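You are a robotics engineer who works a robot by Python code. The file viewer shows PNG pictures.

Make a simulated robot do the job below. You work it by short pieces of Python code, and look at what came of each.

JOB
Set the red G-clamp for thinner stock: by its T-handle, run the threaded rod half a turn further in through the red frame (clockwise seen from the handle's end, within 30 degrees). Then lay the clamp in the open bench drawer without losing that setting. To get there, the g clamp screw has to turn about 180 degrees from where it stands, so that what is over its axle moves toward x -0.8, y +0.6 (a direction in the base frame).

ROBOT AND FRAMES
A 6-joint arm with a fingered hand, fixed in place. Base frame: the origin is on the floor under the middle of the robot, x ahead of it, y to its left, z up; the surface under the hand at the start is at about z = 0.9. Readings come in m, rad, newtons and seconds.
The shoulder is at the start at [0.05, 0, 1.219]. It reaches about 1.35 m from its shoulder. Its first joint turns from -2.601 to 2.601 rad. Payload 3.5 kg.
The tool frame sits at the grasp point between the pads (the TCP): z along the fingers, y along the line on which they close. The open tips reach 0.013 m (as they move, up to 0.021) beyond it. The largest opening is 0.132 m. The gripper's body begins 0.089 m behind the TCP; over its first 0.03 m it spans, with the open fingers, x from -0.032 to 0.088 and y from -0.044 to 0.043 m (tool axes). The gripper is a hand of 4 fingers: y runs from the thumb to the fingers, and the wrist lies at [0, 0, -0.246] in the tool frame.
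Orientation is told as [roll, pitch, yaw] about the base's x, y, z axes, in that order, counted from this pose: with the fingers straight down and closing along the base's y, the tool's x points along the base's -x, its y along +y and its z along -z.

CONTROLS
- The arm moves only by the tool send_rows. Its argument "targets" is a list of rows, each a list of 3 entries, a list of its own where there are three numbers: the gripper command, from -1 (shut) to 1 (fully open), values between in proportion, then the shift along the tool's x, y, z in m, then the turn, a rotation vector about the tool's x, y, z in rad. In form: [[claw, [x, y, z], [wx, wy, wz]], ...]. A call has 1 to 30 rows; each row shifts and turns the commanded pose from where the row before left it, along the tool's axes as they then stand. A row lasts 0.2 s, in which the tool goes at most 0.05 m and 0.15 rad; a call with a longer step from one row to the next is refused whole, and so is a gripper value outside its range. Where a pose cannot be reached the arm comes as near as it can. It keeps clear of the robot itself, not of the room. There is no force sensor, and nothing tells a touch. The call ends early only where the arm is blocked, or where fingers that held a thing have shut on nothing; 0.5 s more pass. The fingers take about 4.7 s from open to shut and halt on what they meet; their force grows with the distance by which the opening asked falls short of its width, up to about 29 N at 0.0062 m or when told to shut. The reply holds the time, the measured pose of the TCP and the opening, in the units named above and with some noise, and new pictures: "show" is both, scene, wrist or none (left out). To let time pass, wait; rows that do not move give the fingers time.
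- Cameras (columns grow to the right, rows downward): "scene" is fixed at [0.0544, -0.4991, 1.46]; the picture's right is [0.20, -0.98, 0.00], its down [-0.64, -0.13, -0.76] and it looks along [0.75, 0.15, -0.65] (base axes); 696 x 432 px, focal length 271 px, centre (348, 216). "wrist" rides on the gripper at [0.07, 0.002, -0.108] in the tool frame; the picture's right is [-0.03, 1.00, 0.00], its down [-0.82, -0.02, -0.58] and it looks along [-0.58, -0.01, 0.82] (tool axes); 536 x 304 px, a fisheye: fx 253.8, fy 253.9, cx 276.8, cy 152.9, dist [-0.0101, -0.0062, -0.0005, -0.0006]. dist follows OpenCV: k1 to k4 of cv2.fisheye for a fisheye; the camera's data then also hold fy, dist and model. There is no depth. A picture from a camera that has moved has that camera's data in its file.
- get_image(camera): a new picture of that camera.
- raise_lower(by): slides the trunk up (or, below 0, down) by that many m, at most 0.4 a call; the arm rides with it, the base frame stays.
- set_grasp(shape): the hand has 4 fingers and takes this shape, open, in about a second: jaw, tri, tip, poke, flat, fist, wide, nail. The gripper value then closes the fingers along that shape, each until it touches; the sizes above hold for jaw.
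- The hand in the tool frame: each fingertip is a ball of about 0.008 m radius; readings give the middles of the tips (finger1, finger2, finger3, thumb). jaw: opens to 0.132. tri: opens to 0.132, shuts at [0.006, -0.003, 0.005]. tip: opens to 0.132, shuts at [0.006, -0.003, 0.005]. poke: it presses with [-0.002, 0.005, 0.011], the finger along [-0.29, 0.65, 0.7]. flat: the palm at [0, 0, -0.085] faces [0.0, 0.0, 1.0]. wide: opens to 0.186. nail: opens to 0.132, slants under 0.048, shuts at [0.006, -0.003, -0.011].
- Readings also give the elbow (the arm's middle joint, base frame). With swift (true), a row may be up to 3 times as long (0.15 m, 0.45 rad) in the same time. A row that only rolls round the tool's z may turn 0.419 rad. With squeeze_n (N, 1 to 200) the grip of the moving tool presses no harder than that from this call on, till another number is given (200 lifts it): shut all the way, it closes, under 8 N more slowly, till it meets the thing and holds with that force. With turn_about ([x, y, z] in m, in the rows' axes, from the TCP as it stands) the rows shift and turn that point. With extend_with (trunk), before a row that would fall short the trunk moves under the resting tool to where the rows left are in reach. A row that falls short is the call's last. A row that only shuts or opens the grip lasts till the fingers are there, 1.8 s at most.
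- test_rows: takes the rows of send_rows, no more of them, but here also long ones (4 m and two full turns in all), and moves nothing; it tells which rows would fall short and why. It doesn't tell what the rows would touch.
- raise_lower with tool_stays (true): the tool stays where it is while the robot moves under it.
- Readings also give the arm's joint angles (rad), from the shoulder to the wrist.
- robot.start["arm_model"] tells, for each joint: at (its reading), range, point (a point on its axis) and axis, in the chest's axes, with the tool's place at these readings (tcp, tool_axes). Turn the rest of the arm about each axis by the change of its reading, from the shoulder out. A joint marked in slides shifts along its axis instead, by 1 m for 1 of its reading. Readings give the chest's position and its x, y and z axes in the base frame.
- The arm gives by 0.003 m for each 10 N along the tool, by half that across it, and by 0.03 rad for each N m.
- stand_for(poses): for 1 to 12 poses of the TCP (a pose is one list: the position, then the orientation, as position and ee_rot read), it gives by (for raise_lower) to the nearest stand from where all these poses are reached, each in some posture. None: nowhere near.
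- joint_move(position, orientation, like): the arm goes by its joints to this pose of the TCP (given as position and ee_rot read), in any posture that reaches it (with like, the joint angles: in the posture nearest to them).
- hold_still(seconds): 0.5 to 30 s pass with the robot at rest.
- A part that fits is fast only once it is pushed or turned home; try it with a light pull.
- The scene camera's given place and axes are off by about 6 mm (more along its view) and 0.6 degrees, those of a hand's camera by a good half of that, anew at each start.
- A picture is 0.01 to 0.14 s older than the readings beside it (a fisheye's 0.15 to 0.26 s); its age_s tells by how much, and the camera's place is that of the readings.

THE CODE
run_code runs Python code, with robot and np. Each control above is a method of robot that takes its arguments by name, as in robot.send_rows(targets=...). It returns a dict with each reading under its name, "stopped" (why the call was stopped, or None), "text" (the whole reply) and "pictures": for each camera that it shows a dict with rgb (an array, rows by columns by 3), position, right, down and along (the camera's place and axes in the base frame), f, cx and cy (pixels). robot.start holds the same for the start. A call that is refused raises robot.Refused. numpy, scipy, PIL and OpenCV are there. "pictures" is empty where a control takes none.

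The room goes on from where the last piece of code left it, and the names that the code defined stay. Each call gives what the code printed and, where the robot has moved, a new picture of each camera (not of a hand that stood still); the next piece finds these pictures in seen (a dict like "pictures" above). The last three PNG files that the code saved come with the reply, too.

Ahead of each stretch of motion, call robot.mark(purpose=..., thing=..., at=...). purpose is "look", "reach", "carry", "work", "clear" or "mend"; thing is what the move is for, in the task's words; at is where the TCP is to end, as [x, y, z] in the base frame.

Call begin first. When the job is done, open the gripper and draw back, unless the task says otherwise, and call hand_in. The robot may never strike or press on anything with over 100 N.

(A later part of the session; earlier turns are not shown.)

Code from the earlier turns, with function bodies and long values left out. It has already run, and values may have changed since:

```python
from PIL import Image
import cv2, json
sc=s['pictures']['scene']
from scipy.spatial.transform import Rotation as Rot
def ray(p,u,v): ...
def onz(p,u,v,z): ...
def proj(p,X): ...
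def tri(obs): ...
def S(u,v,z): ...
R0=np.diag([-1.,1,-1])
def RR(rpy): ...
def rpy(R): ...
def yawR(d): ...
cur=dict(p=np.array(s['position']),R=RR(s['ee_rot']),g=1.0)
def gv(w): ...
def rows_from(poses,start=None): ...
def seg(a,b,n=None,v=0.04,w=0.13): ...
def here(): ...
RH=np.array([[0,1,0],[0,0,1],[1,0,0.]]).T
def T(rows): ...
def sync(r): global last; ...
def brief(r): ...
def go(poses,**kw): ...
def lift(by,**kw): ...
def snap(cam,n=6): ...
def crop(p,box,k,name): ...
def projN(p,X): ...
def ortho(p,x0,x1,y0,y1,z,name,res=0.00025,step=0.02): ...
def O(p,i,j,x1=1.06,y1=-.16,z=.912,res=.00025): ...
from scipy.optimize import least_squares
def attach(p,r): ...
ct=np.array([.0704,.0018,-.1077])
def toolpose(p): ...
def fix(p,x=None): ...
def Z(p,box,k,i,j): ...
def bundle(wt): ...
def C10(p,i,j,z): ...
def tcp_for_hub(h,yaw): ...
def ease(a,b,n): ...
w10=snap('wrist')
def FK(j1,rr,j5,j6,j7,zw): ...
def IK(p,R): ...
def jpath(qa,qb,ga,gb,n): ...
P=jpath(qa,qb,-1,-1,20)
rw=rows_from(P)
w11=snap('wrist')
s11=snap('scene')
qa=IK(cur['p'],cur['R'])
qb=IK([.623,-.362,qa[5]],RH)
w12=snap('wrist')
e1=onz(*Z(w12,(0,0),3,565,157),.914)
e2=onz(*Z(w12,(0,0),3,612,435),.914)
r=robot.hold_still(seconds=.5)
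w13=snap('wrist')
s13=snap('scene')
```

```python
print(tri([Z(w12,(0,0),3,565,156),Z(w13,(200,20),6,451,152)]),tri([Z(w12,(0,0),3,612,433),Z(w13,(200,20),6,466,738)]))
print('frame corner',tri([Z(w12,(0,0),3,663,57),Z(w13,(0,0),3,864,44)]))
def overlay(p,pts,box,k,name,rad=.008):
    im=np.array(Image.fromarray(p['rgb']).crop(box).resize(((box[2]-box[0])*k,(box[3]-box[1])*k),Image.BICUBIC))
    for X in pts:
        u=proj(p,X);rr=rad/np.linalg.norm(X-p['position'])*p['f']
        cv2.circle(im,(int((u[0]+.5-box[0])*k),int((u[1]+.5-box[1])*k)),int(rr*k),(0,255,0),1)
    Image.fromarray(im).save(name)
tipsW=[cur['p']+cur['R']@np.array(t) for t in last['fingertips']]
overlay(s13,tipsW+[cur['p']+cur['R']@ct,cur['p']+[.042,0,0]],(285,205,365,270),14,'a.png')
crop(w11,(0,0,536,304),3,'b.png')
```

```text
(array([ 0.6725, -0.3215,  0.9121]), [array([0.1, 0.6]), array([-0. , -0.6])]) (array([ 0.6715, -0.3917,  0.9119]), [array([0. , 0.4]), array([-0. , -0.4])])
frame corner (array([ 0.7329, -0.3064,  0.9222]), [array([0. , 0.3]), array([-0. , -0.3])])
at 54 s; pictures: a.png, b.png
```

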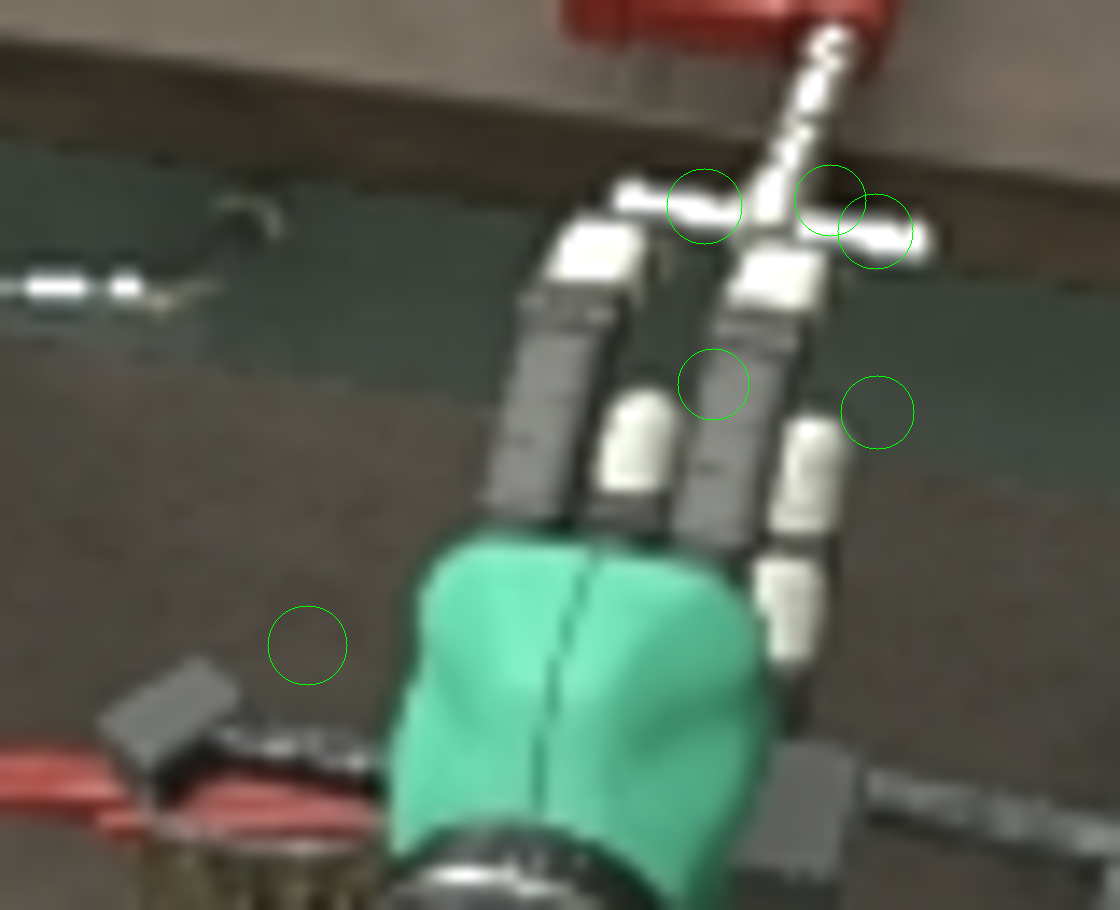

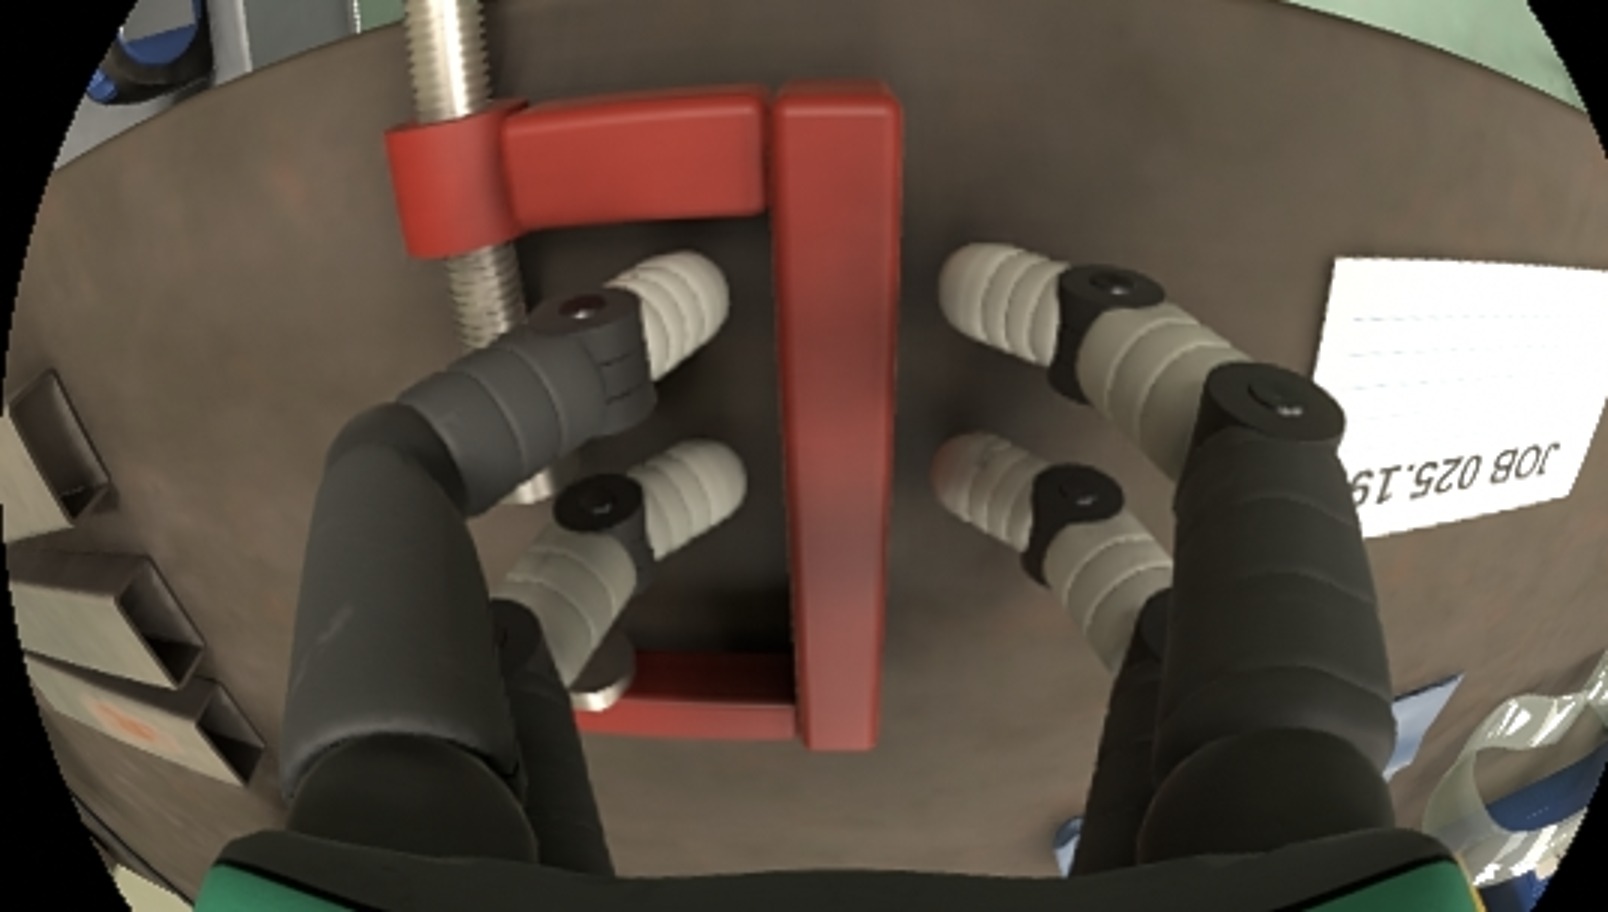

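```python
RHy=Rot.from_euler('z',-1.0,degrees=True).as_matrix()@RH
cur['R']=RH
r=go(seg(here(),([.669,-.361,cur['p'][2]],RHy,gv(.022)),n=4))
r=robot.hold_still(seconds=.5);sync(r);brief(r)
w14=snap('wrist');crop(w14,(200,40,360,200),6,'b.png')
s14=snap('scene');crop(s14,(305,175,375,250),12,'c.png')
```

```text
time_s: 55.4
position: [0.669, -0.3608, 0.9132]
ee_rot: [1.568, 0.001, -1.587]
gripper_width: 0.0213
fingertips: [[0.018, 0.0178, 0.0051], [-0.0182, 0.0176, 0.0047], [-0.0179, -0.0173, 0.0043], [0.0181, -0.0186, 0.0052]]
joint angles: [0.763, 0.0, 0.017, 0.017, 1.566, -0.747, -1.566]
joints allow a turn about the tool's z of: [4.538, -1.396]
trunk travel left (down, up): [-0.579, 0.391]
chest position: [0.0008, 0.0004, 0.9136] 
stopped None
err [ 0.      0.0002 -0.0003] [0.0028 0.0013 0.001 ]
time_s: 55.9
position: [0.6688, -0.3607, 0.9131]
ee_rot: [1.568, 0.001, -1.587]
gripper_width: 0.0213
fingertips: [[0.0177, 0.019, 0.0051], [-0.0182, 0.0176, 0.0047], [-0.0176, -0.0196, 0.0045], [0.0181, -0.0186, 0.0052]]
joint angles: [0.763, 0.0, 0.017, 0.017, 1.566, -0.747, -1.567]
trunk travel left (down, up): [-0.579, 0.391]
chest position: [0.0008, 0.0004, 0.9136] 
stopped None
at 56 s; pictures: scene, wrist, b.png, c.png
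```

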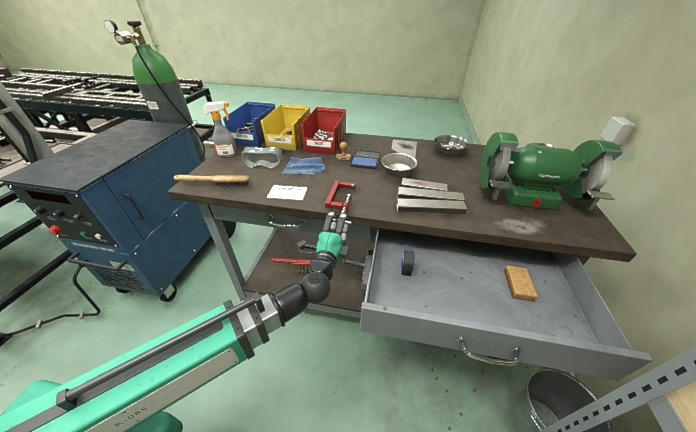

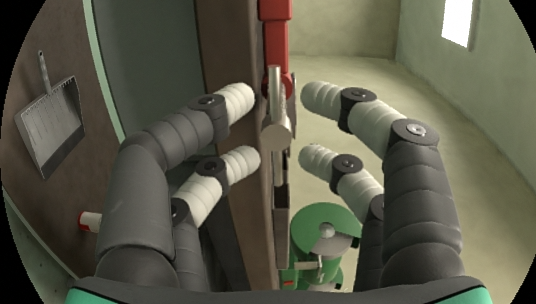

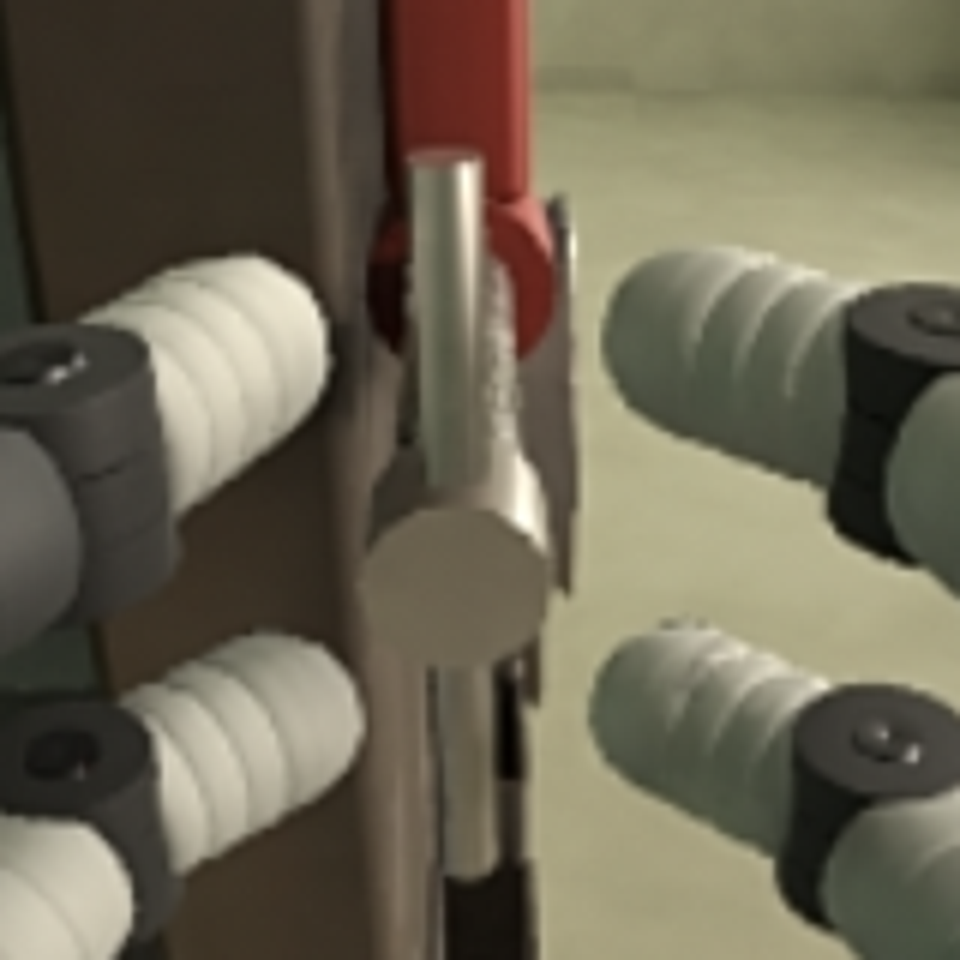

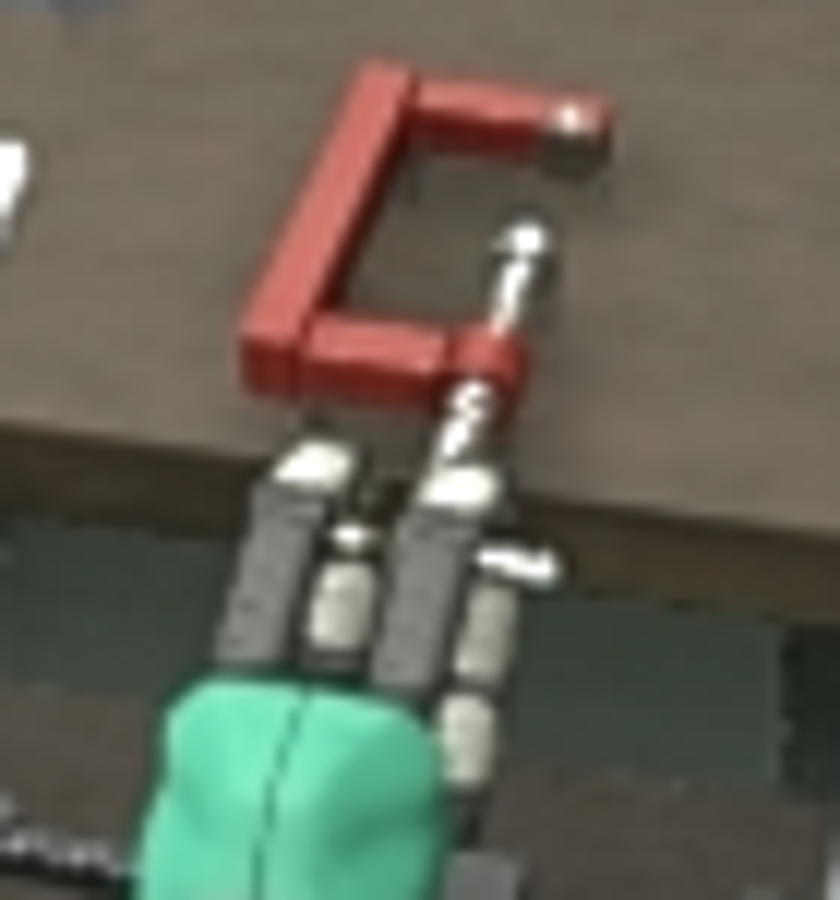

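```python
r=robot.send_rows(targets=[[-1,[0,0,0],[0,0,0]]],squeeze_n=20);sync(r);cur['g']=-1;brief(r)
Rstart=cur['R'].copy()
w15=snap('wrist');crop(w15,(200,40,360,200),6,'a.png')
robot.mark(purpose='work',thing='T-handle: half a turn clockwise',at=[0.669,-0.361,0.913])
r=robot.send_rows(targets=[[-1,[0,0,0],[0,0,np.radians(d)]] for d in (6,9,10.5,10.5)]);sync(r);brief(r)
w16=snap('wrist');crop(w16,(0,0,536,304),3,'b.png')
s16=snap('scene');crop(s16,(305,175,375,250),12,'c.png')
```

```text
time_s: 57.2
position: [0.6695, -0.3607, 0.9129]
ee_rot: [1.568, 0.001, -1.587]
gripper_width: 0.002
fingertips: [[0.0177, 0.0068, 0.0053], [-0.018, 0.0069, 0.0048], [-0.0183, -0.0092, 0.0049], [0.018, -0.009, 0.0053]]
joint angles: [0.763, 0.0, 0.017, 0.017, 1.566, -0.747, -1.567]
joints allow a turn about the tool's z of: [4.538, -1.396]
trunk travel left (down, up): [-0.579, 0.391]
chest position: [0.001, 0.0004, 0.9136] 
stopped None
time_s: 58.4
position: [0.6688, -0.3611, 0.9132]
ee_rot: [1.57, 0.627, -1.584]
gripper_width: 0.0016
fingertips: [[0.0177, 0.0068, 0.0053], [-0.018, 0.0069, 0.0048], [-0.0184, -0.009, 0.0048], [0.018, -0.009, 0.0053]]
joint angles: [0.764, 0.0, 0.017, 0.017, 1.566, -0.752, -0.939]
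joints allow a turn about the tool's z of: [3.84, -1.92]
trunk travel left (down, up): [-0.579, 0.391]
chest position: [0.0008, 0.0004, 0.9136] 
stopped None
at 58 s; pictures: scene, wrist, a.png, b.png, c.png
```

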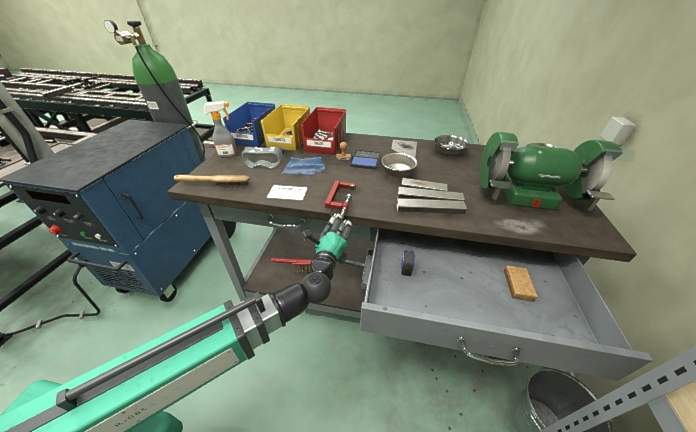

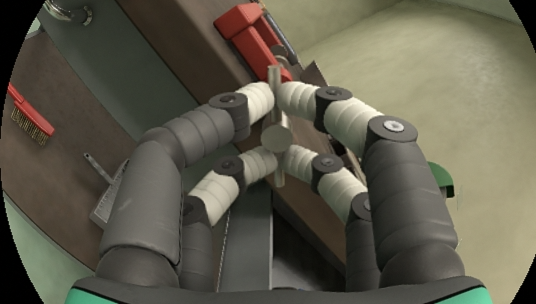

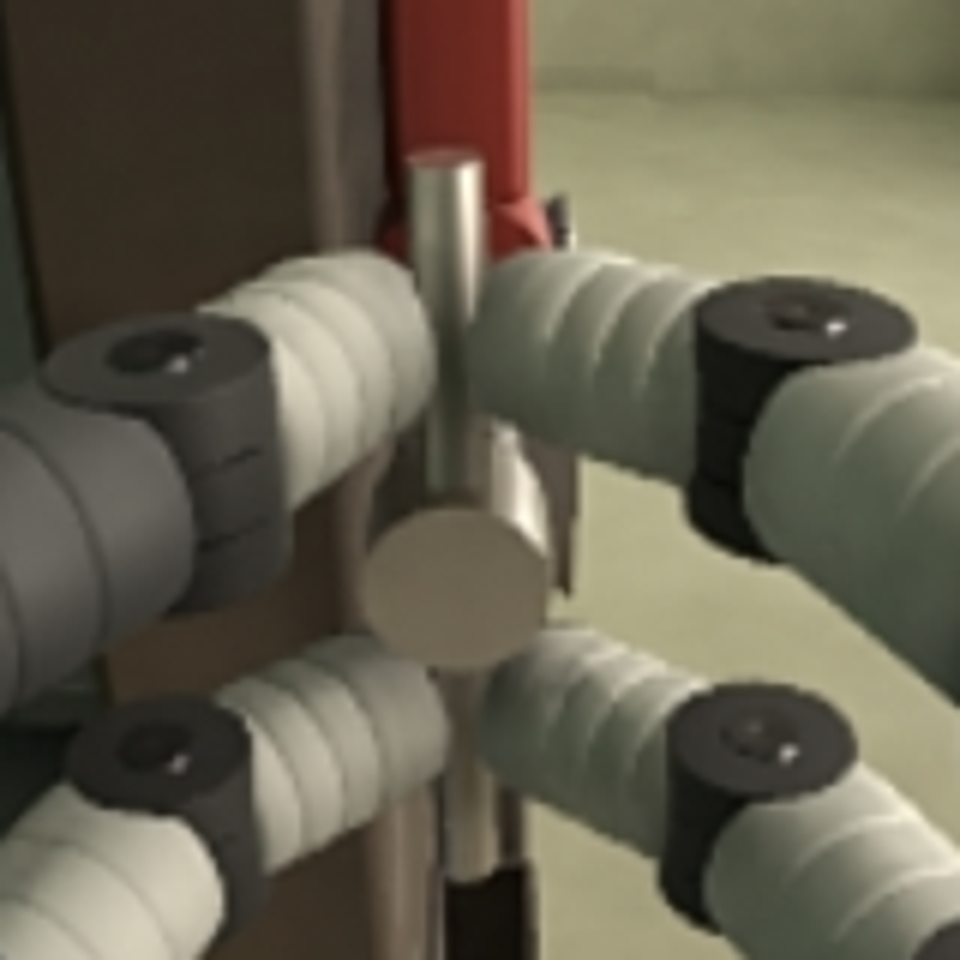

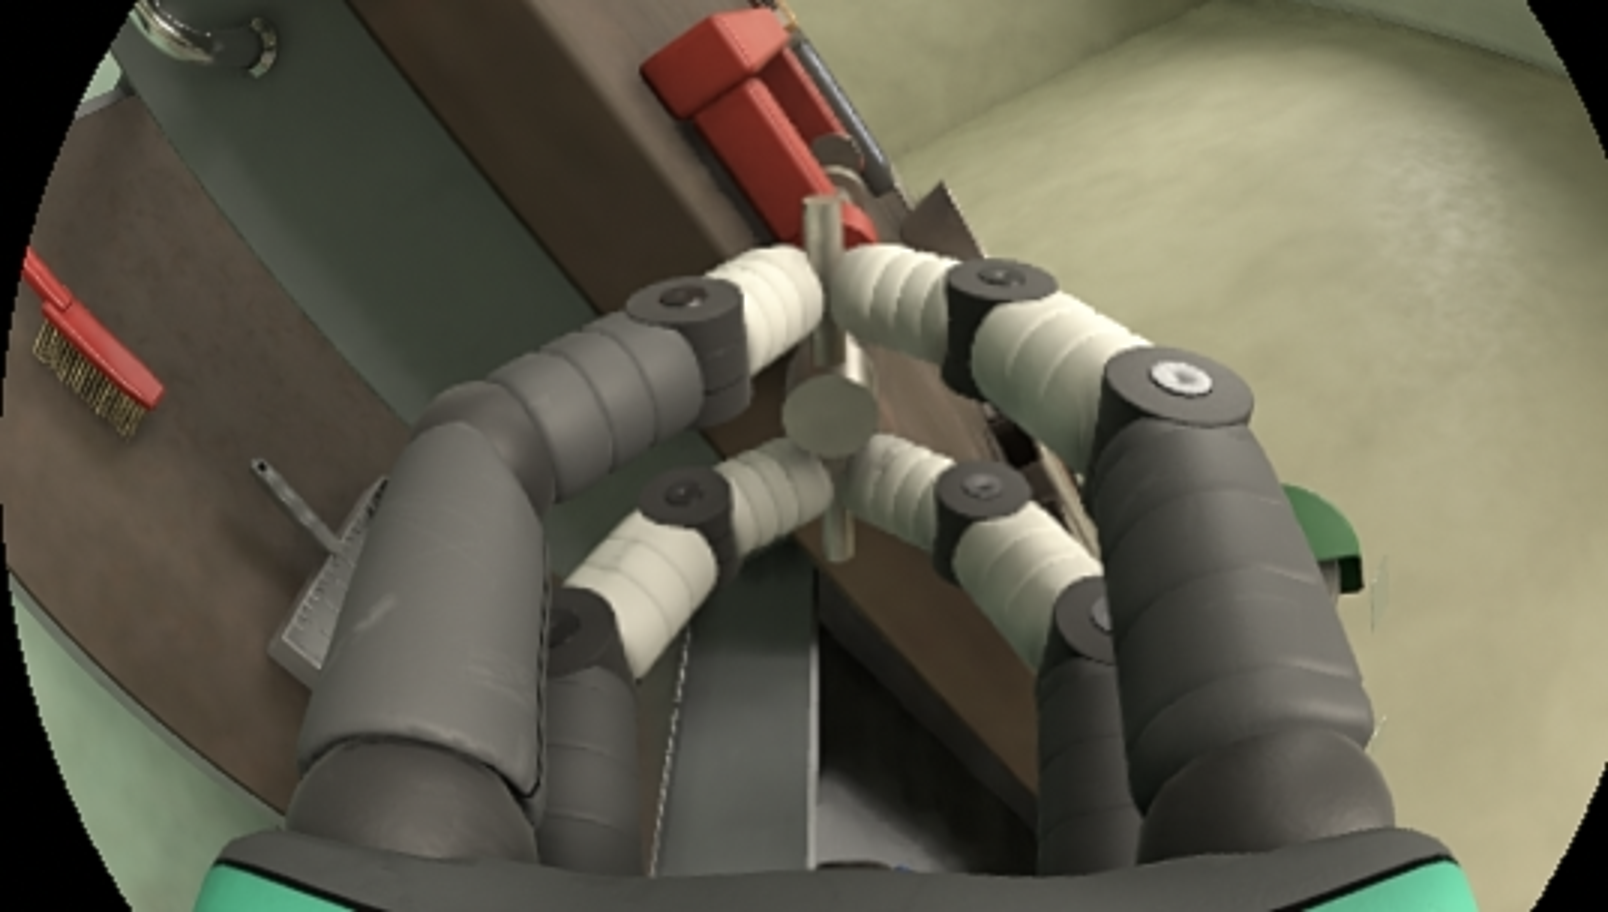

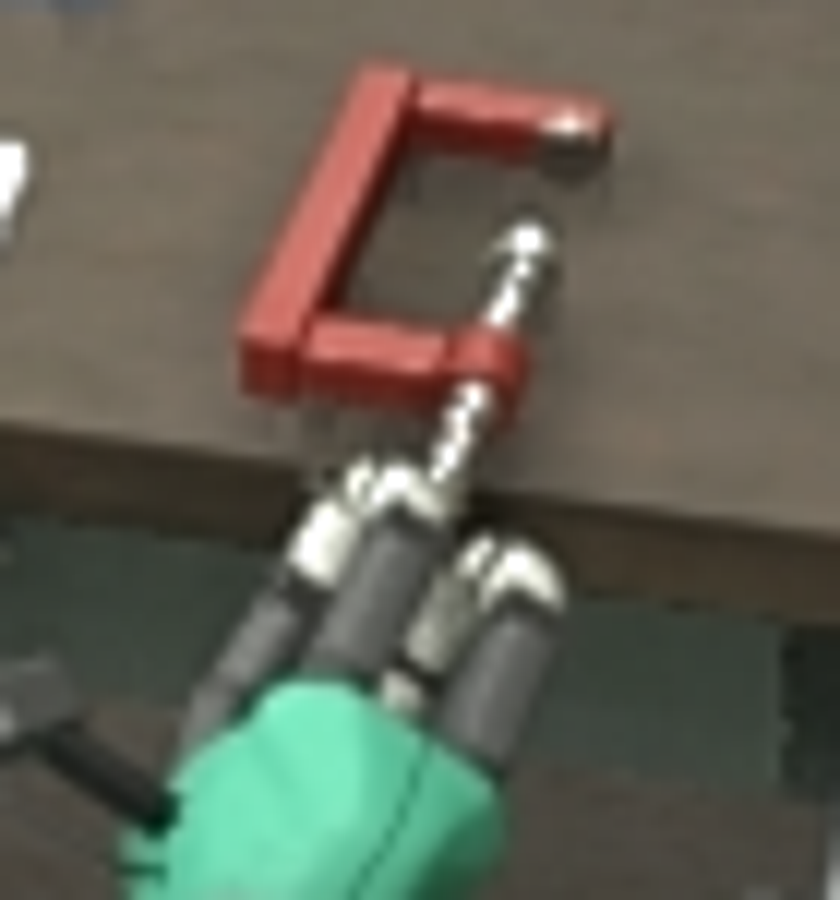

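```python
ds=[8]+[13]*10+[6];print(sum(ds))
rows=[[-1,[0,0,0],[0,0,np.radians(d)]] for d in ds]
assert robot.test_rows(targets=rows)['text'].startswith('every')
r=robot.send_rows(targets=rows);sync(r);brief(r)
print('turned',np.degrees(Rot.from_matrix(Rstart.T@cur['R']).as_rotvec()))
w17=snap('wrist');crop(w17,(0,0,536,304),3,'b.png')
s17=snap('scene');crop(s17,(305,175,375,250),12,'c.png')
```

```text
144
time_s: 61.1
position: [0.6694, -0.3613, 0.9132]
ee_rot: [-1.567, 0.004, 1.555]
gripper_width: 0.0017
fingertips: [[0.0177, 0.0068, 0.0053], [-0.018, 0.0069, 0.0048], [-0.0184, -0.009, 0.0048], [0.018, -0.009, 0.0053]]
joint angles: [0.763, 0.0, 0.017, 0.017, 1.567, -0.747, 1.569]
joints allow a turn about the tool's z of: [1.396, -4.538]
trunk travel left (down, up): [-0.579, 0.391]
chest position: [0.0009, 0.0003, 0.9136] 
stopped None
turned [  0.0351  -0.0898 179.7134]
at 61 s; pictures: scene, wrist, b.png, c.png
```

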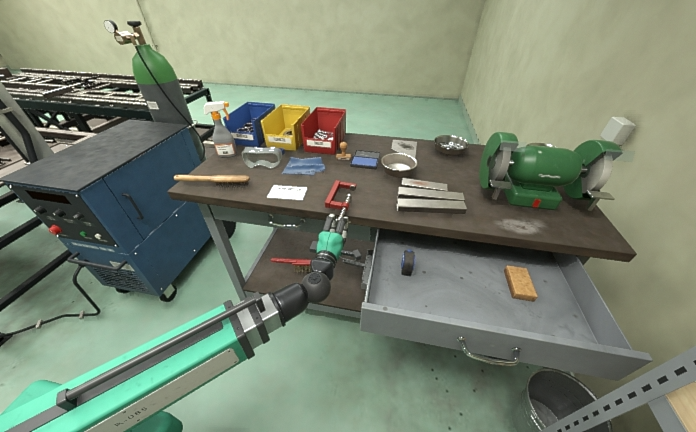

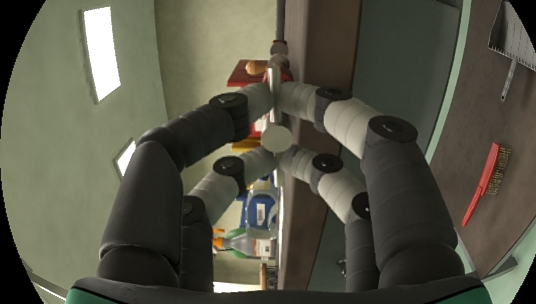

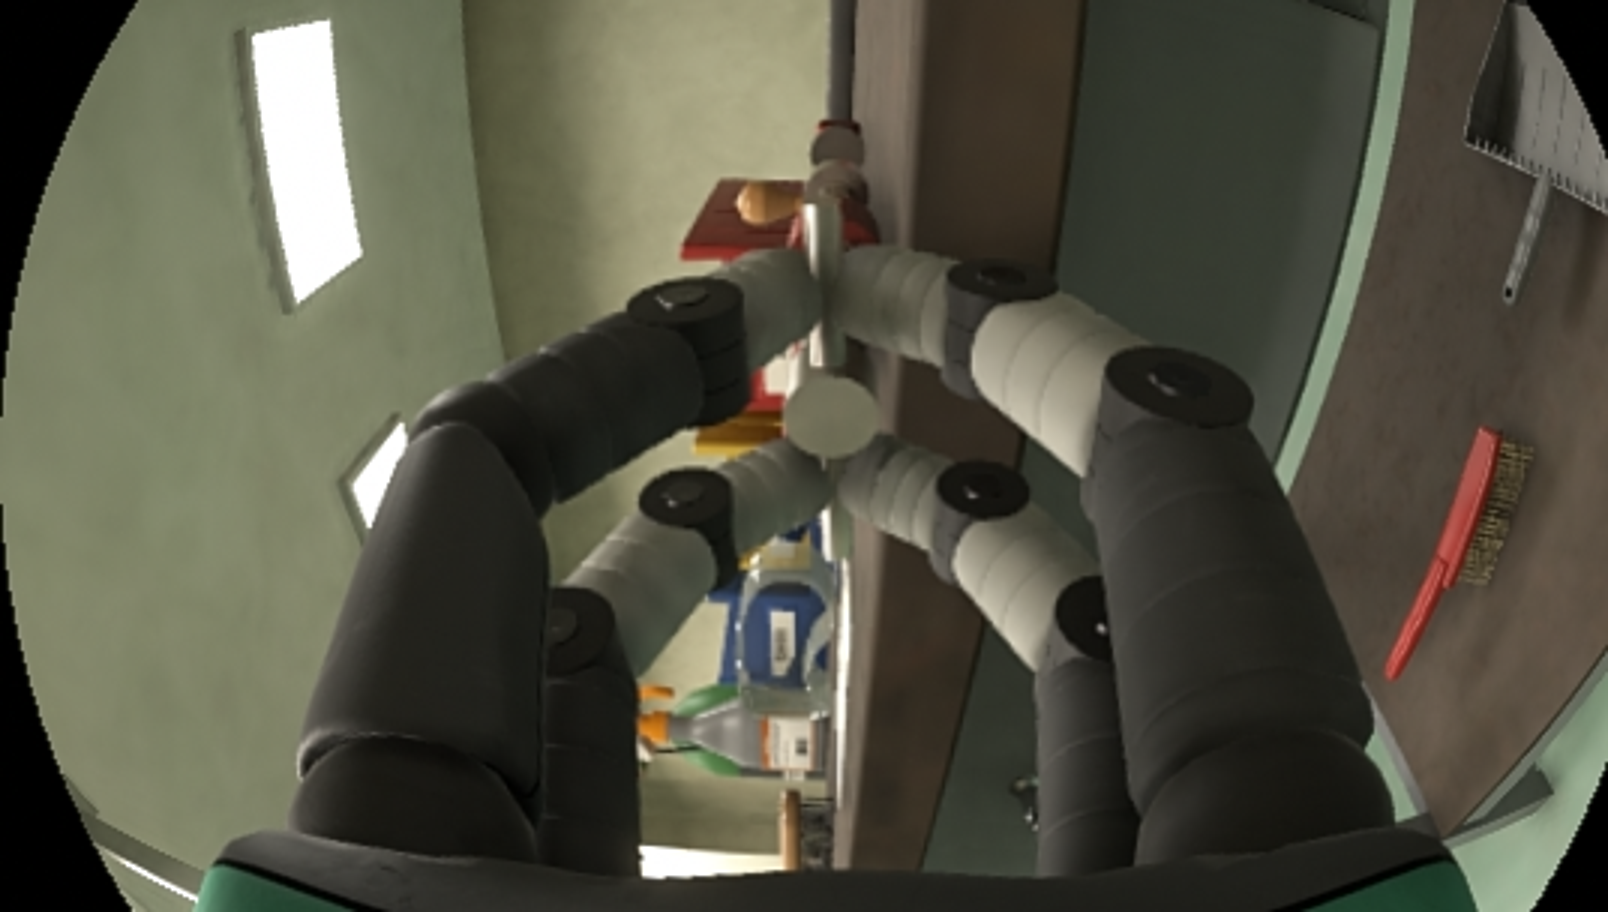

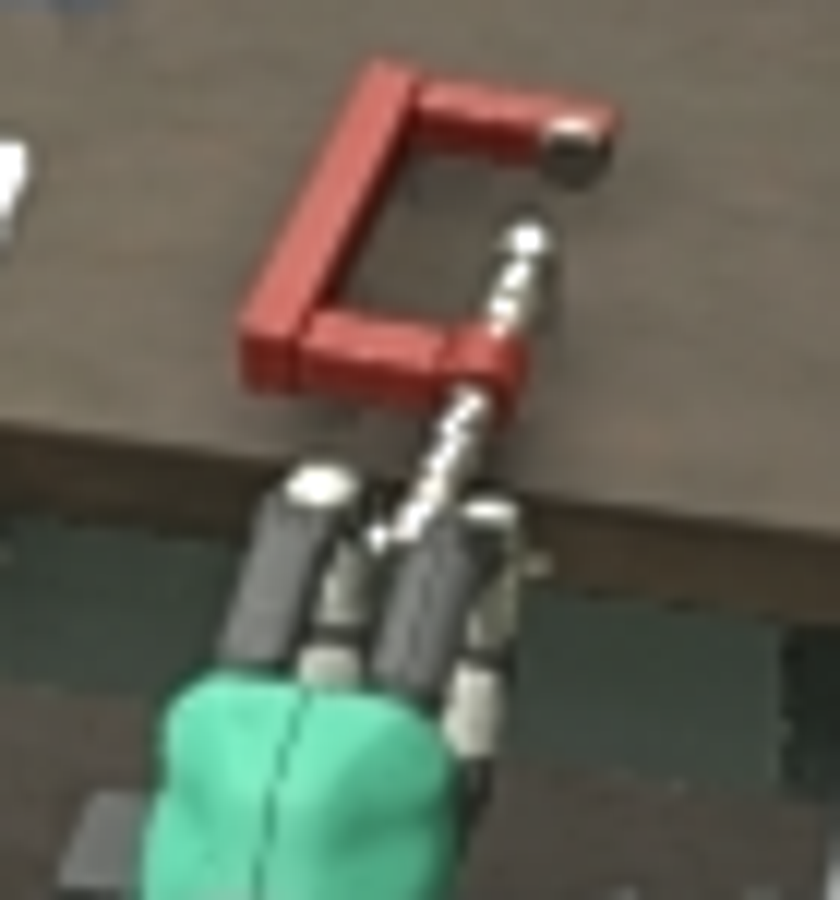

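```python
robot.mark(purpose='clear',thing='T-handle',at=[0.63,-0.36,0.913])
g=gv(.036)
r=robot.send_rows(targets=[[g,[0,0,0],[0,0,0]]]+[[g,[0,0,-.013],[0,0,0]]]*3,squeeze_n=200);sync(r);cur['g']=g;brief(r)
w18=snap('wrist');crop(w18,(200,20,360,180),6,'a.png')
assert cur['p'][0]<.635
robot.mark(purpose='reach',thing='red G-clamp frame',at=[0.791,-0.305,0.917])
r=lift(0.96+.2463-cur['p'][2])
qa=IK(cur['p'],cur['R']);qb=IK([.791,-.305,qa[5]-.2463],yawR(-181.3));print(qa,qb)
r=go(jpath(qa,qb,cur['g'],cur['g'],18))
r=robot.hold_still(seconds=.5);sync(r)
w19=snap('wrist');crop(w19,(0,0,536,304),3,'b.png')
ortho(w19,.62,.92,-.44,-.22,.913,'c.png',res=.0003)
```

```text
time_s: 63.9
position: [0.6311, -0.3599, 0.9131]
ee_rot: [-1.568, 0.004, 1.559]
gripper_width: 0.0361
fingertips: [[0.0196, 0.026, 0.0054], [-0.0177, 0.0266, 0.0052], [-0.0177, -0.0261, 0.0054], [0.0184, -0.0259, 0.0051]]
joint angles: [0.815, 0.0, 0.005, 0.005, 1.566, -0.803, 1.571]
joints allow a turn about the tool's z of: [1.396, -4.538]
trunk travel left (down, up): [-0.579, 0.391]
chest position: [0.0008, 0.0004, 0.9136] 
stopped None
time_s: 67.6
position: [0.6326, -0.3592, 1.2065]
ee_rot: [-1.567, -0.002, 1.558]
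gripper_width: 0.0361
fingertips: [[0.0196, 0.026, 0.0054], [-0.0177, 0.0266, 0.0052], [-0.0177, -0.0261, 0.0054], [0.0184, -0.0259, 0.0051]]
joint angles: [0.815, 0.0, 0.005, 0.005, 1.566, -0.803, 1.574]
trunk travel left (down, up): [-0.872, 0.098]
chest position: [-0.001, 0.0014, 1.2075] 
stopped None
[ 0.8139  0.4898  1.5655 -0.8011  1.5765  1.2074] [ 0.3905  0.8013  0.     -1.5708  1.203   1.2074]
time_s: 71.7
position: [0.7906, -0.3084, 0.9607]
ee_rot: [0.004, -0.001, 3.116]
gripper_width: 0.0362
fingertips: [[0.0196, 0.026, 0.0054], [-0.0177, 0.0266, 0.0052], [-0.0177, -0.0261, 0.0054], [0.0184, -0.0259, 0.0051]]
joint angles: [0.393, 0.0, 0.161, 0.161, -0.002, -1.569, 1.204]
joints allow a turn about the tool's z of: [1.745, -4.189]
trunk travel left (down, up): [-0.872, 0.098]
chest position: [-0.0011, -0.0005, 1.2073] 
stopped None
err [-0.0004 -0.0034 -0.0004] [-0.004  -0.001   0.0029]
at 72 s; pictures: scene, wrist, a.png, b.png, c.png
```

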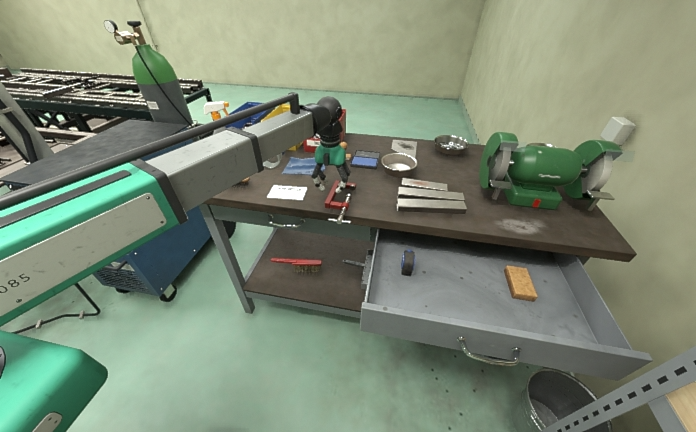

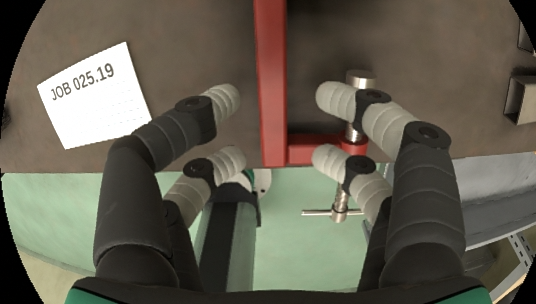

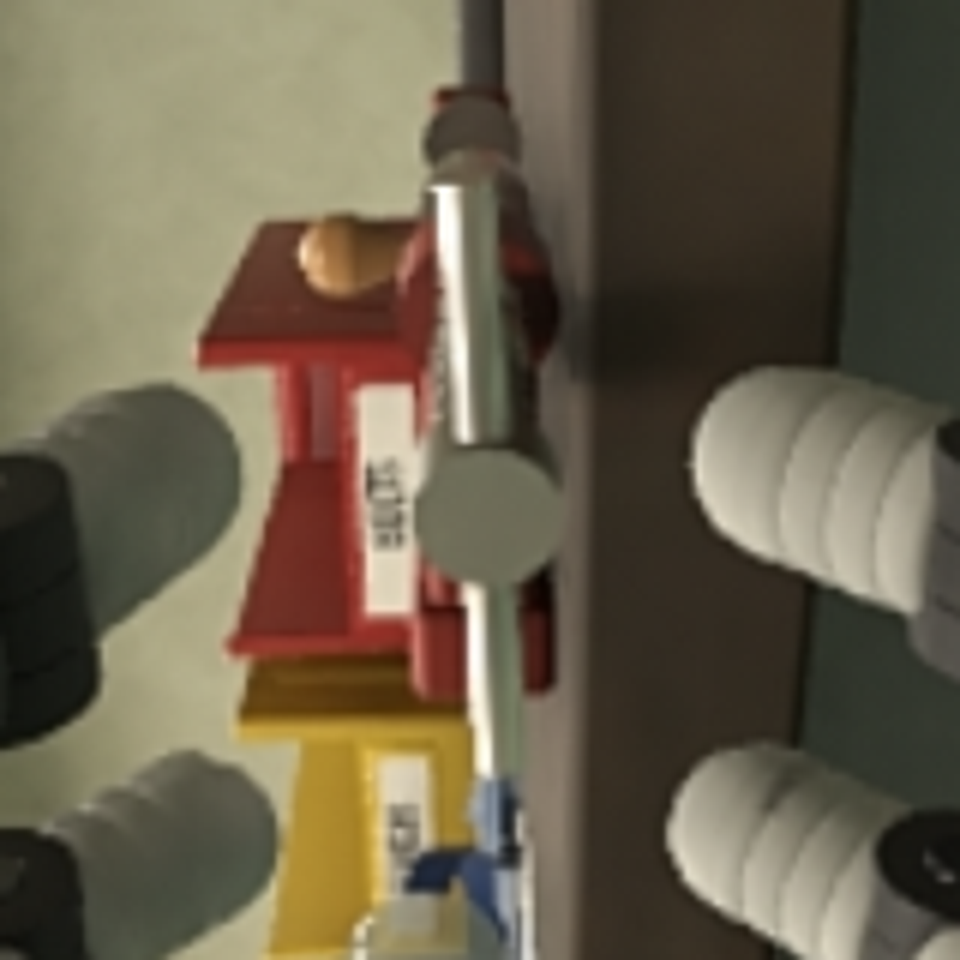

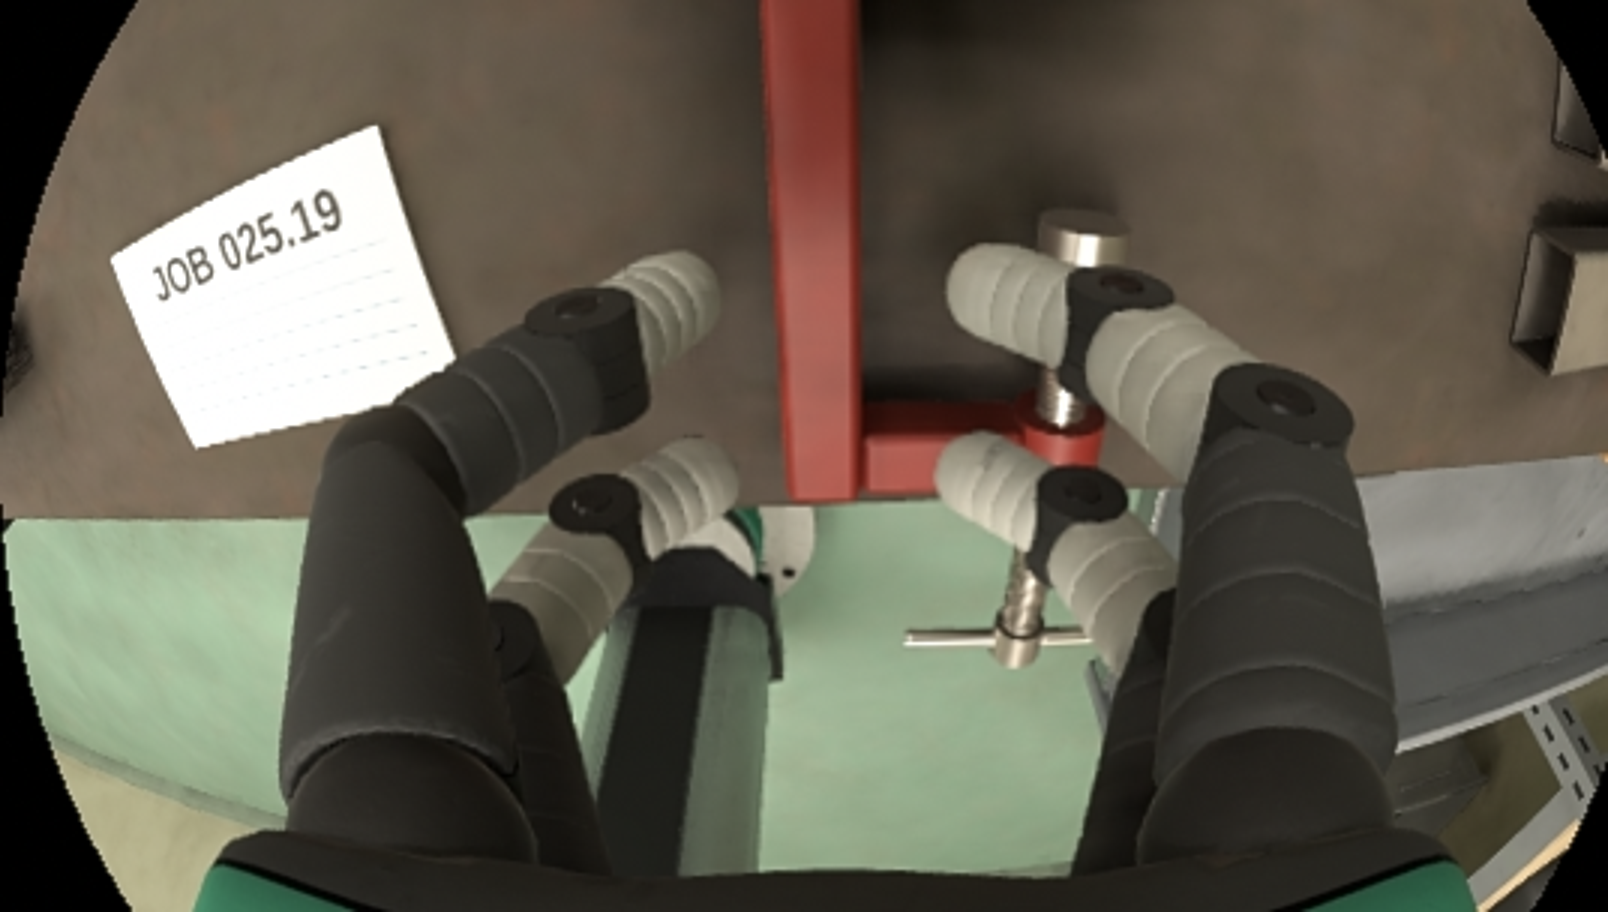

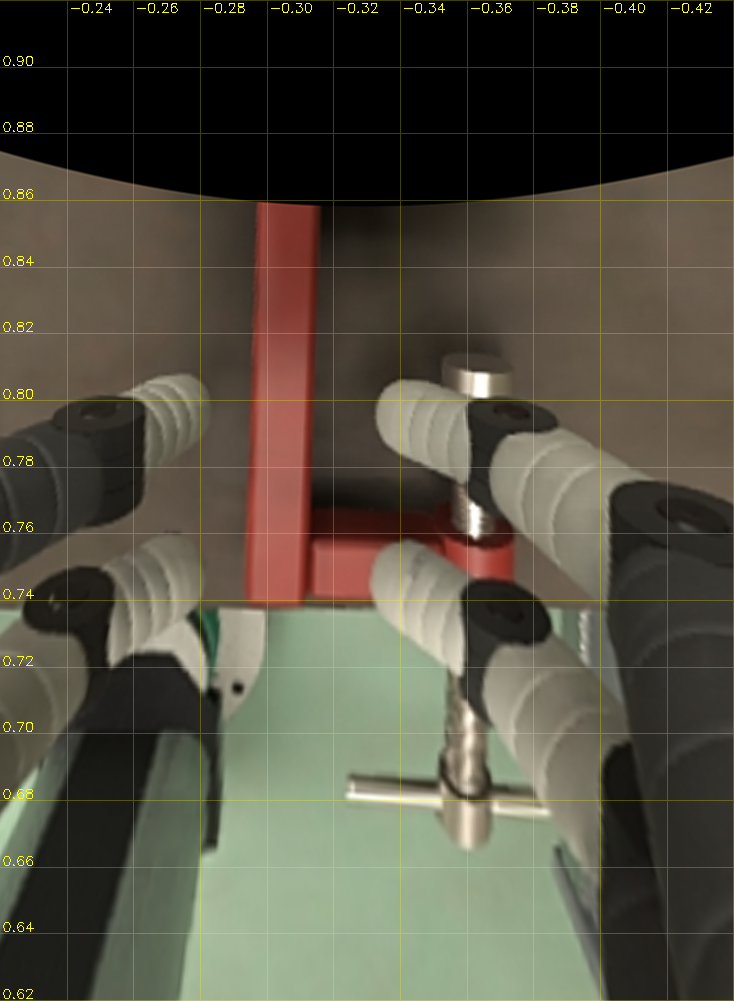

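```python
cur['R']=yawR(np.degrees(r['ee_rot'][2]))
r=go(seg(here(),([.792,-.3045,cur['p'][2]],cur['R'],cur['g']),n=1))
r=lift(0.9162-0.9607)
r=robot.send_rows(targets=[[-1,[0,0,0],[0,0,0]]]);sync(r);cur['g']=-1;brief(r)
assert 0.009<r['gripper_width']<0.02
w20=snap('wrist')
robot.mark(purpose='carry',thing='red G-clamp, into the open bench drawer',at=[0.605,-0.76,0.77])
r=lift(0.025)
w21=snap('wrist');crop(w21,(0,0,536,304),3,'a.png')
# scene camera correction from points already measured
kp=[((.672,-.326,.912),Z(s11,(300,160),10,288,592)),((.6715,-.396,.912),Z(s11,(300,160),10,513,624)),
((.6292,-.3433,.8876),Z(s13,(285,205),14,645,425)),((.6292,-.3793,.8876),Z(s13,(285,205),14,812,452)),
((.987,-.218,.912),Z(sc,(305,150),16,275,252)),((.843,-.199,.901),Z(sc,(0,0),2,615,373)),((.768,-.207,.901),Z(sc,(0,0),2,606,400)),((.718,.287,.9),Z(sc,(0,0),2,337,383))]
def fixs(x):
    q=dict(sc);Rm=Rot.from_rotvec(x[3:]).as_matrix();q['position']=sc['position']+x[:3]
    for k in('right','down','along'):q[k]=Rm@sc[k]
    return q
def rs_(x):
    q=fixs(x);r=list(x[:3]/.006)+list(x[3:]/.0105)
    for X,(p,u,v) in kp:r+=list((proj(q,X)-[u,v])/.7)
    r+=[(onz(q,1271/2-.5,509/2-.5,.9)[0]-.719)/.003,(onz(q,760/2-.5,441/2-.5,.9)[0]-.719)/.003]
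    return r
o=least_squares(rs_,np.zeros(6),x_scale=.001);print(o.x,np.round(o.fun,1));scc=fixs(o.x)
def D(i,j,z):return onz(*Z(scc,(340,210),4,i,j),z)
for z in(.85,.83):print('front inner',D(95,370,z),D(1232,572,z),'left',D(155,78,z))
for z in(.77,.74):print('tape',D(283,263,z),D(300,215,z),'block',D(690,352,z),D(657,245,z))
print('post',tri([(scc,696,350),Z(w19,(0,0),3,1560,740)]))
```

```text
time_s: 72.6
position: [0.7923, -0.3019, 0.9597]
ee_rot: [0.002, 0.001, 3.116]
gripper_width: 0.0362
fingertips: [[0.0196, 0.026, 0.0054], [-0.0177, 0.0266, 0.0052], [-0.0177, -0.0261, 0.0054], [0.0184, -0.0259, 0.0051]]
joint angles: [0.387, 0.0, 0.161, 0.161, -0.002, -1.569, 1.21]
joints allow a turn about the tool's z of: [1.745, -4.189]
trunk travel left (down, up): [-0.872, 0.098]
chest position: [-0.0011, -0.0003, 1.2073] 
stopped None
err [ 0.0003  0.0026 -0.001 ] [-0.002  0.001  0.   ]
time_s: 73.5
position: [0.7911, -0.3033, 0.915]
ee_rot: [0.002, 0.001, 3.116]
gripper_width: 0.0362
fingertips: [[0.0196, 0.026, 0.0054], [-0.0177, 0.0266, 0.0052], [-0.0177, -0.0261, 0.0054], [0.0184, -0.0259, 0.0051]]
joint angles: [0.387, 0.0, 0.161, 0.161, -0.002, -1.569, 1.21]
trunk travel left (down, up): [-0.828, 0.142]
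chest position: [0.0004, -0.0011, 1.1622] 
stopped None
time_s: 75.2
position: [0.7913, -0.3028, 0.9165]
ee_rot: [0.002, 0.001, 3.116]
gripper_width: 0.0144
fingertips: [[0.0184, 0.0146, 0.0039], [-0.0182, 0.0135, 0.0047], [-0.0172, -0.0129, 0.005], [0.0183, -0.013, 0.0038]]
joint angles: [0.387, 0.0, 0.161, 0.161, 0.0, -1.569, 1.21]
joints allow a turn about the tool's z of: [1.745, -4.189]
trunk travel left (down, up): [-0.828, 0.142]
chest position: [0.0, -0.0006, 1.1618] 
stopped None
time_s: 76.2
position: [0.7932, -0.303, 0.9427]
ee_rot: [-0.003, 0.003, 3.115]
gripper_width: 0.015
fingertips: [[0.0171, 0.0141, 0.0049], [-0.0182, 0.0135, 0.0047], [-0.0172, -0.0129, 0.005], [0.0183, -0.013, 0.0038]]
joint angles: [0.389, 0.0, 0.161, 0.161, 0.003, -1.571, 1.208]
trunk travel left (down, up): [-0.853, 0.117]
chest position: [0.0007, -0.0001, 1.1877] 
stopped None
[ 0.001  -0.0086  0.0072 -0.0071 -0.0057 -0.0017] [ 0.2 -1.4  1.2 -0.7 -0.5 -0.2  0.4  0.6 -0.3  0.6  0.4  0.  -0.1 -0.3
  0.9  0.7  0.   1.5  0.  -0.4 -1.  -0.8 -0.2 -1.5]
front inner [ 0.4447 -0.4741  0.85  ] [ 0.4479 -1.1145  0.85  ] left [ 0.7262 -0.4804  0.85  ]
front inner [ 0.4573 -0.473   0.83  ] [ 0.4606 -1.1342  0.83  ] left [ 0.748  -0.4796  0.83  ]
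tape [ 0.6198 -0.6009  0.77  ] [ 0.6723 -0.6134  0.77  ] block [ 0.5991 -0.8979  0.77  ] [ 0.6997 -0.897   0.77  ]
tape [ 0.6441 -0.6049  0.74  ] [ 0.6989 -0.618   0.74  ] block [ 0.6225 -0.9147  0.74  ] [ 0.7275 -0.9138  0.74  ]
post (array([ 0.3641, -1.0407,  0.9204]), [array([-38.2,  23.1]), array([17.5,  6.3])])
at 76 s; pictures: scene, wrist, a.png
```

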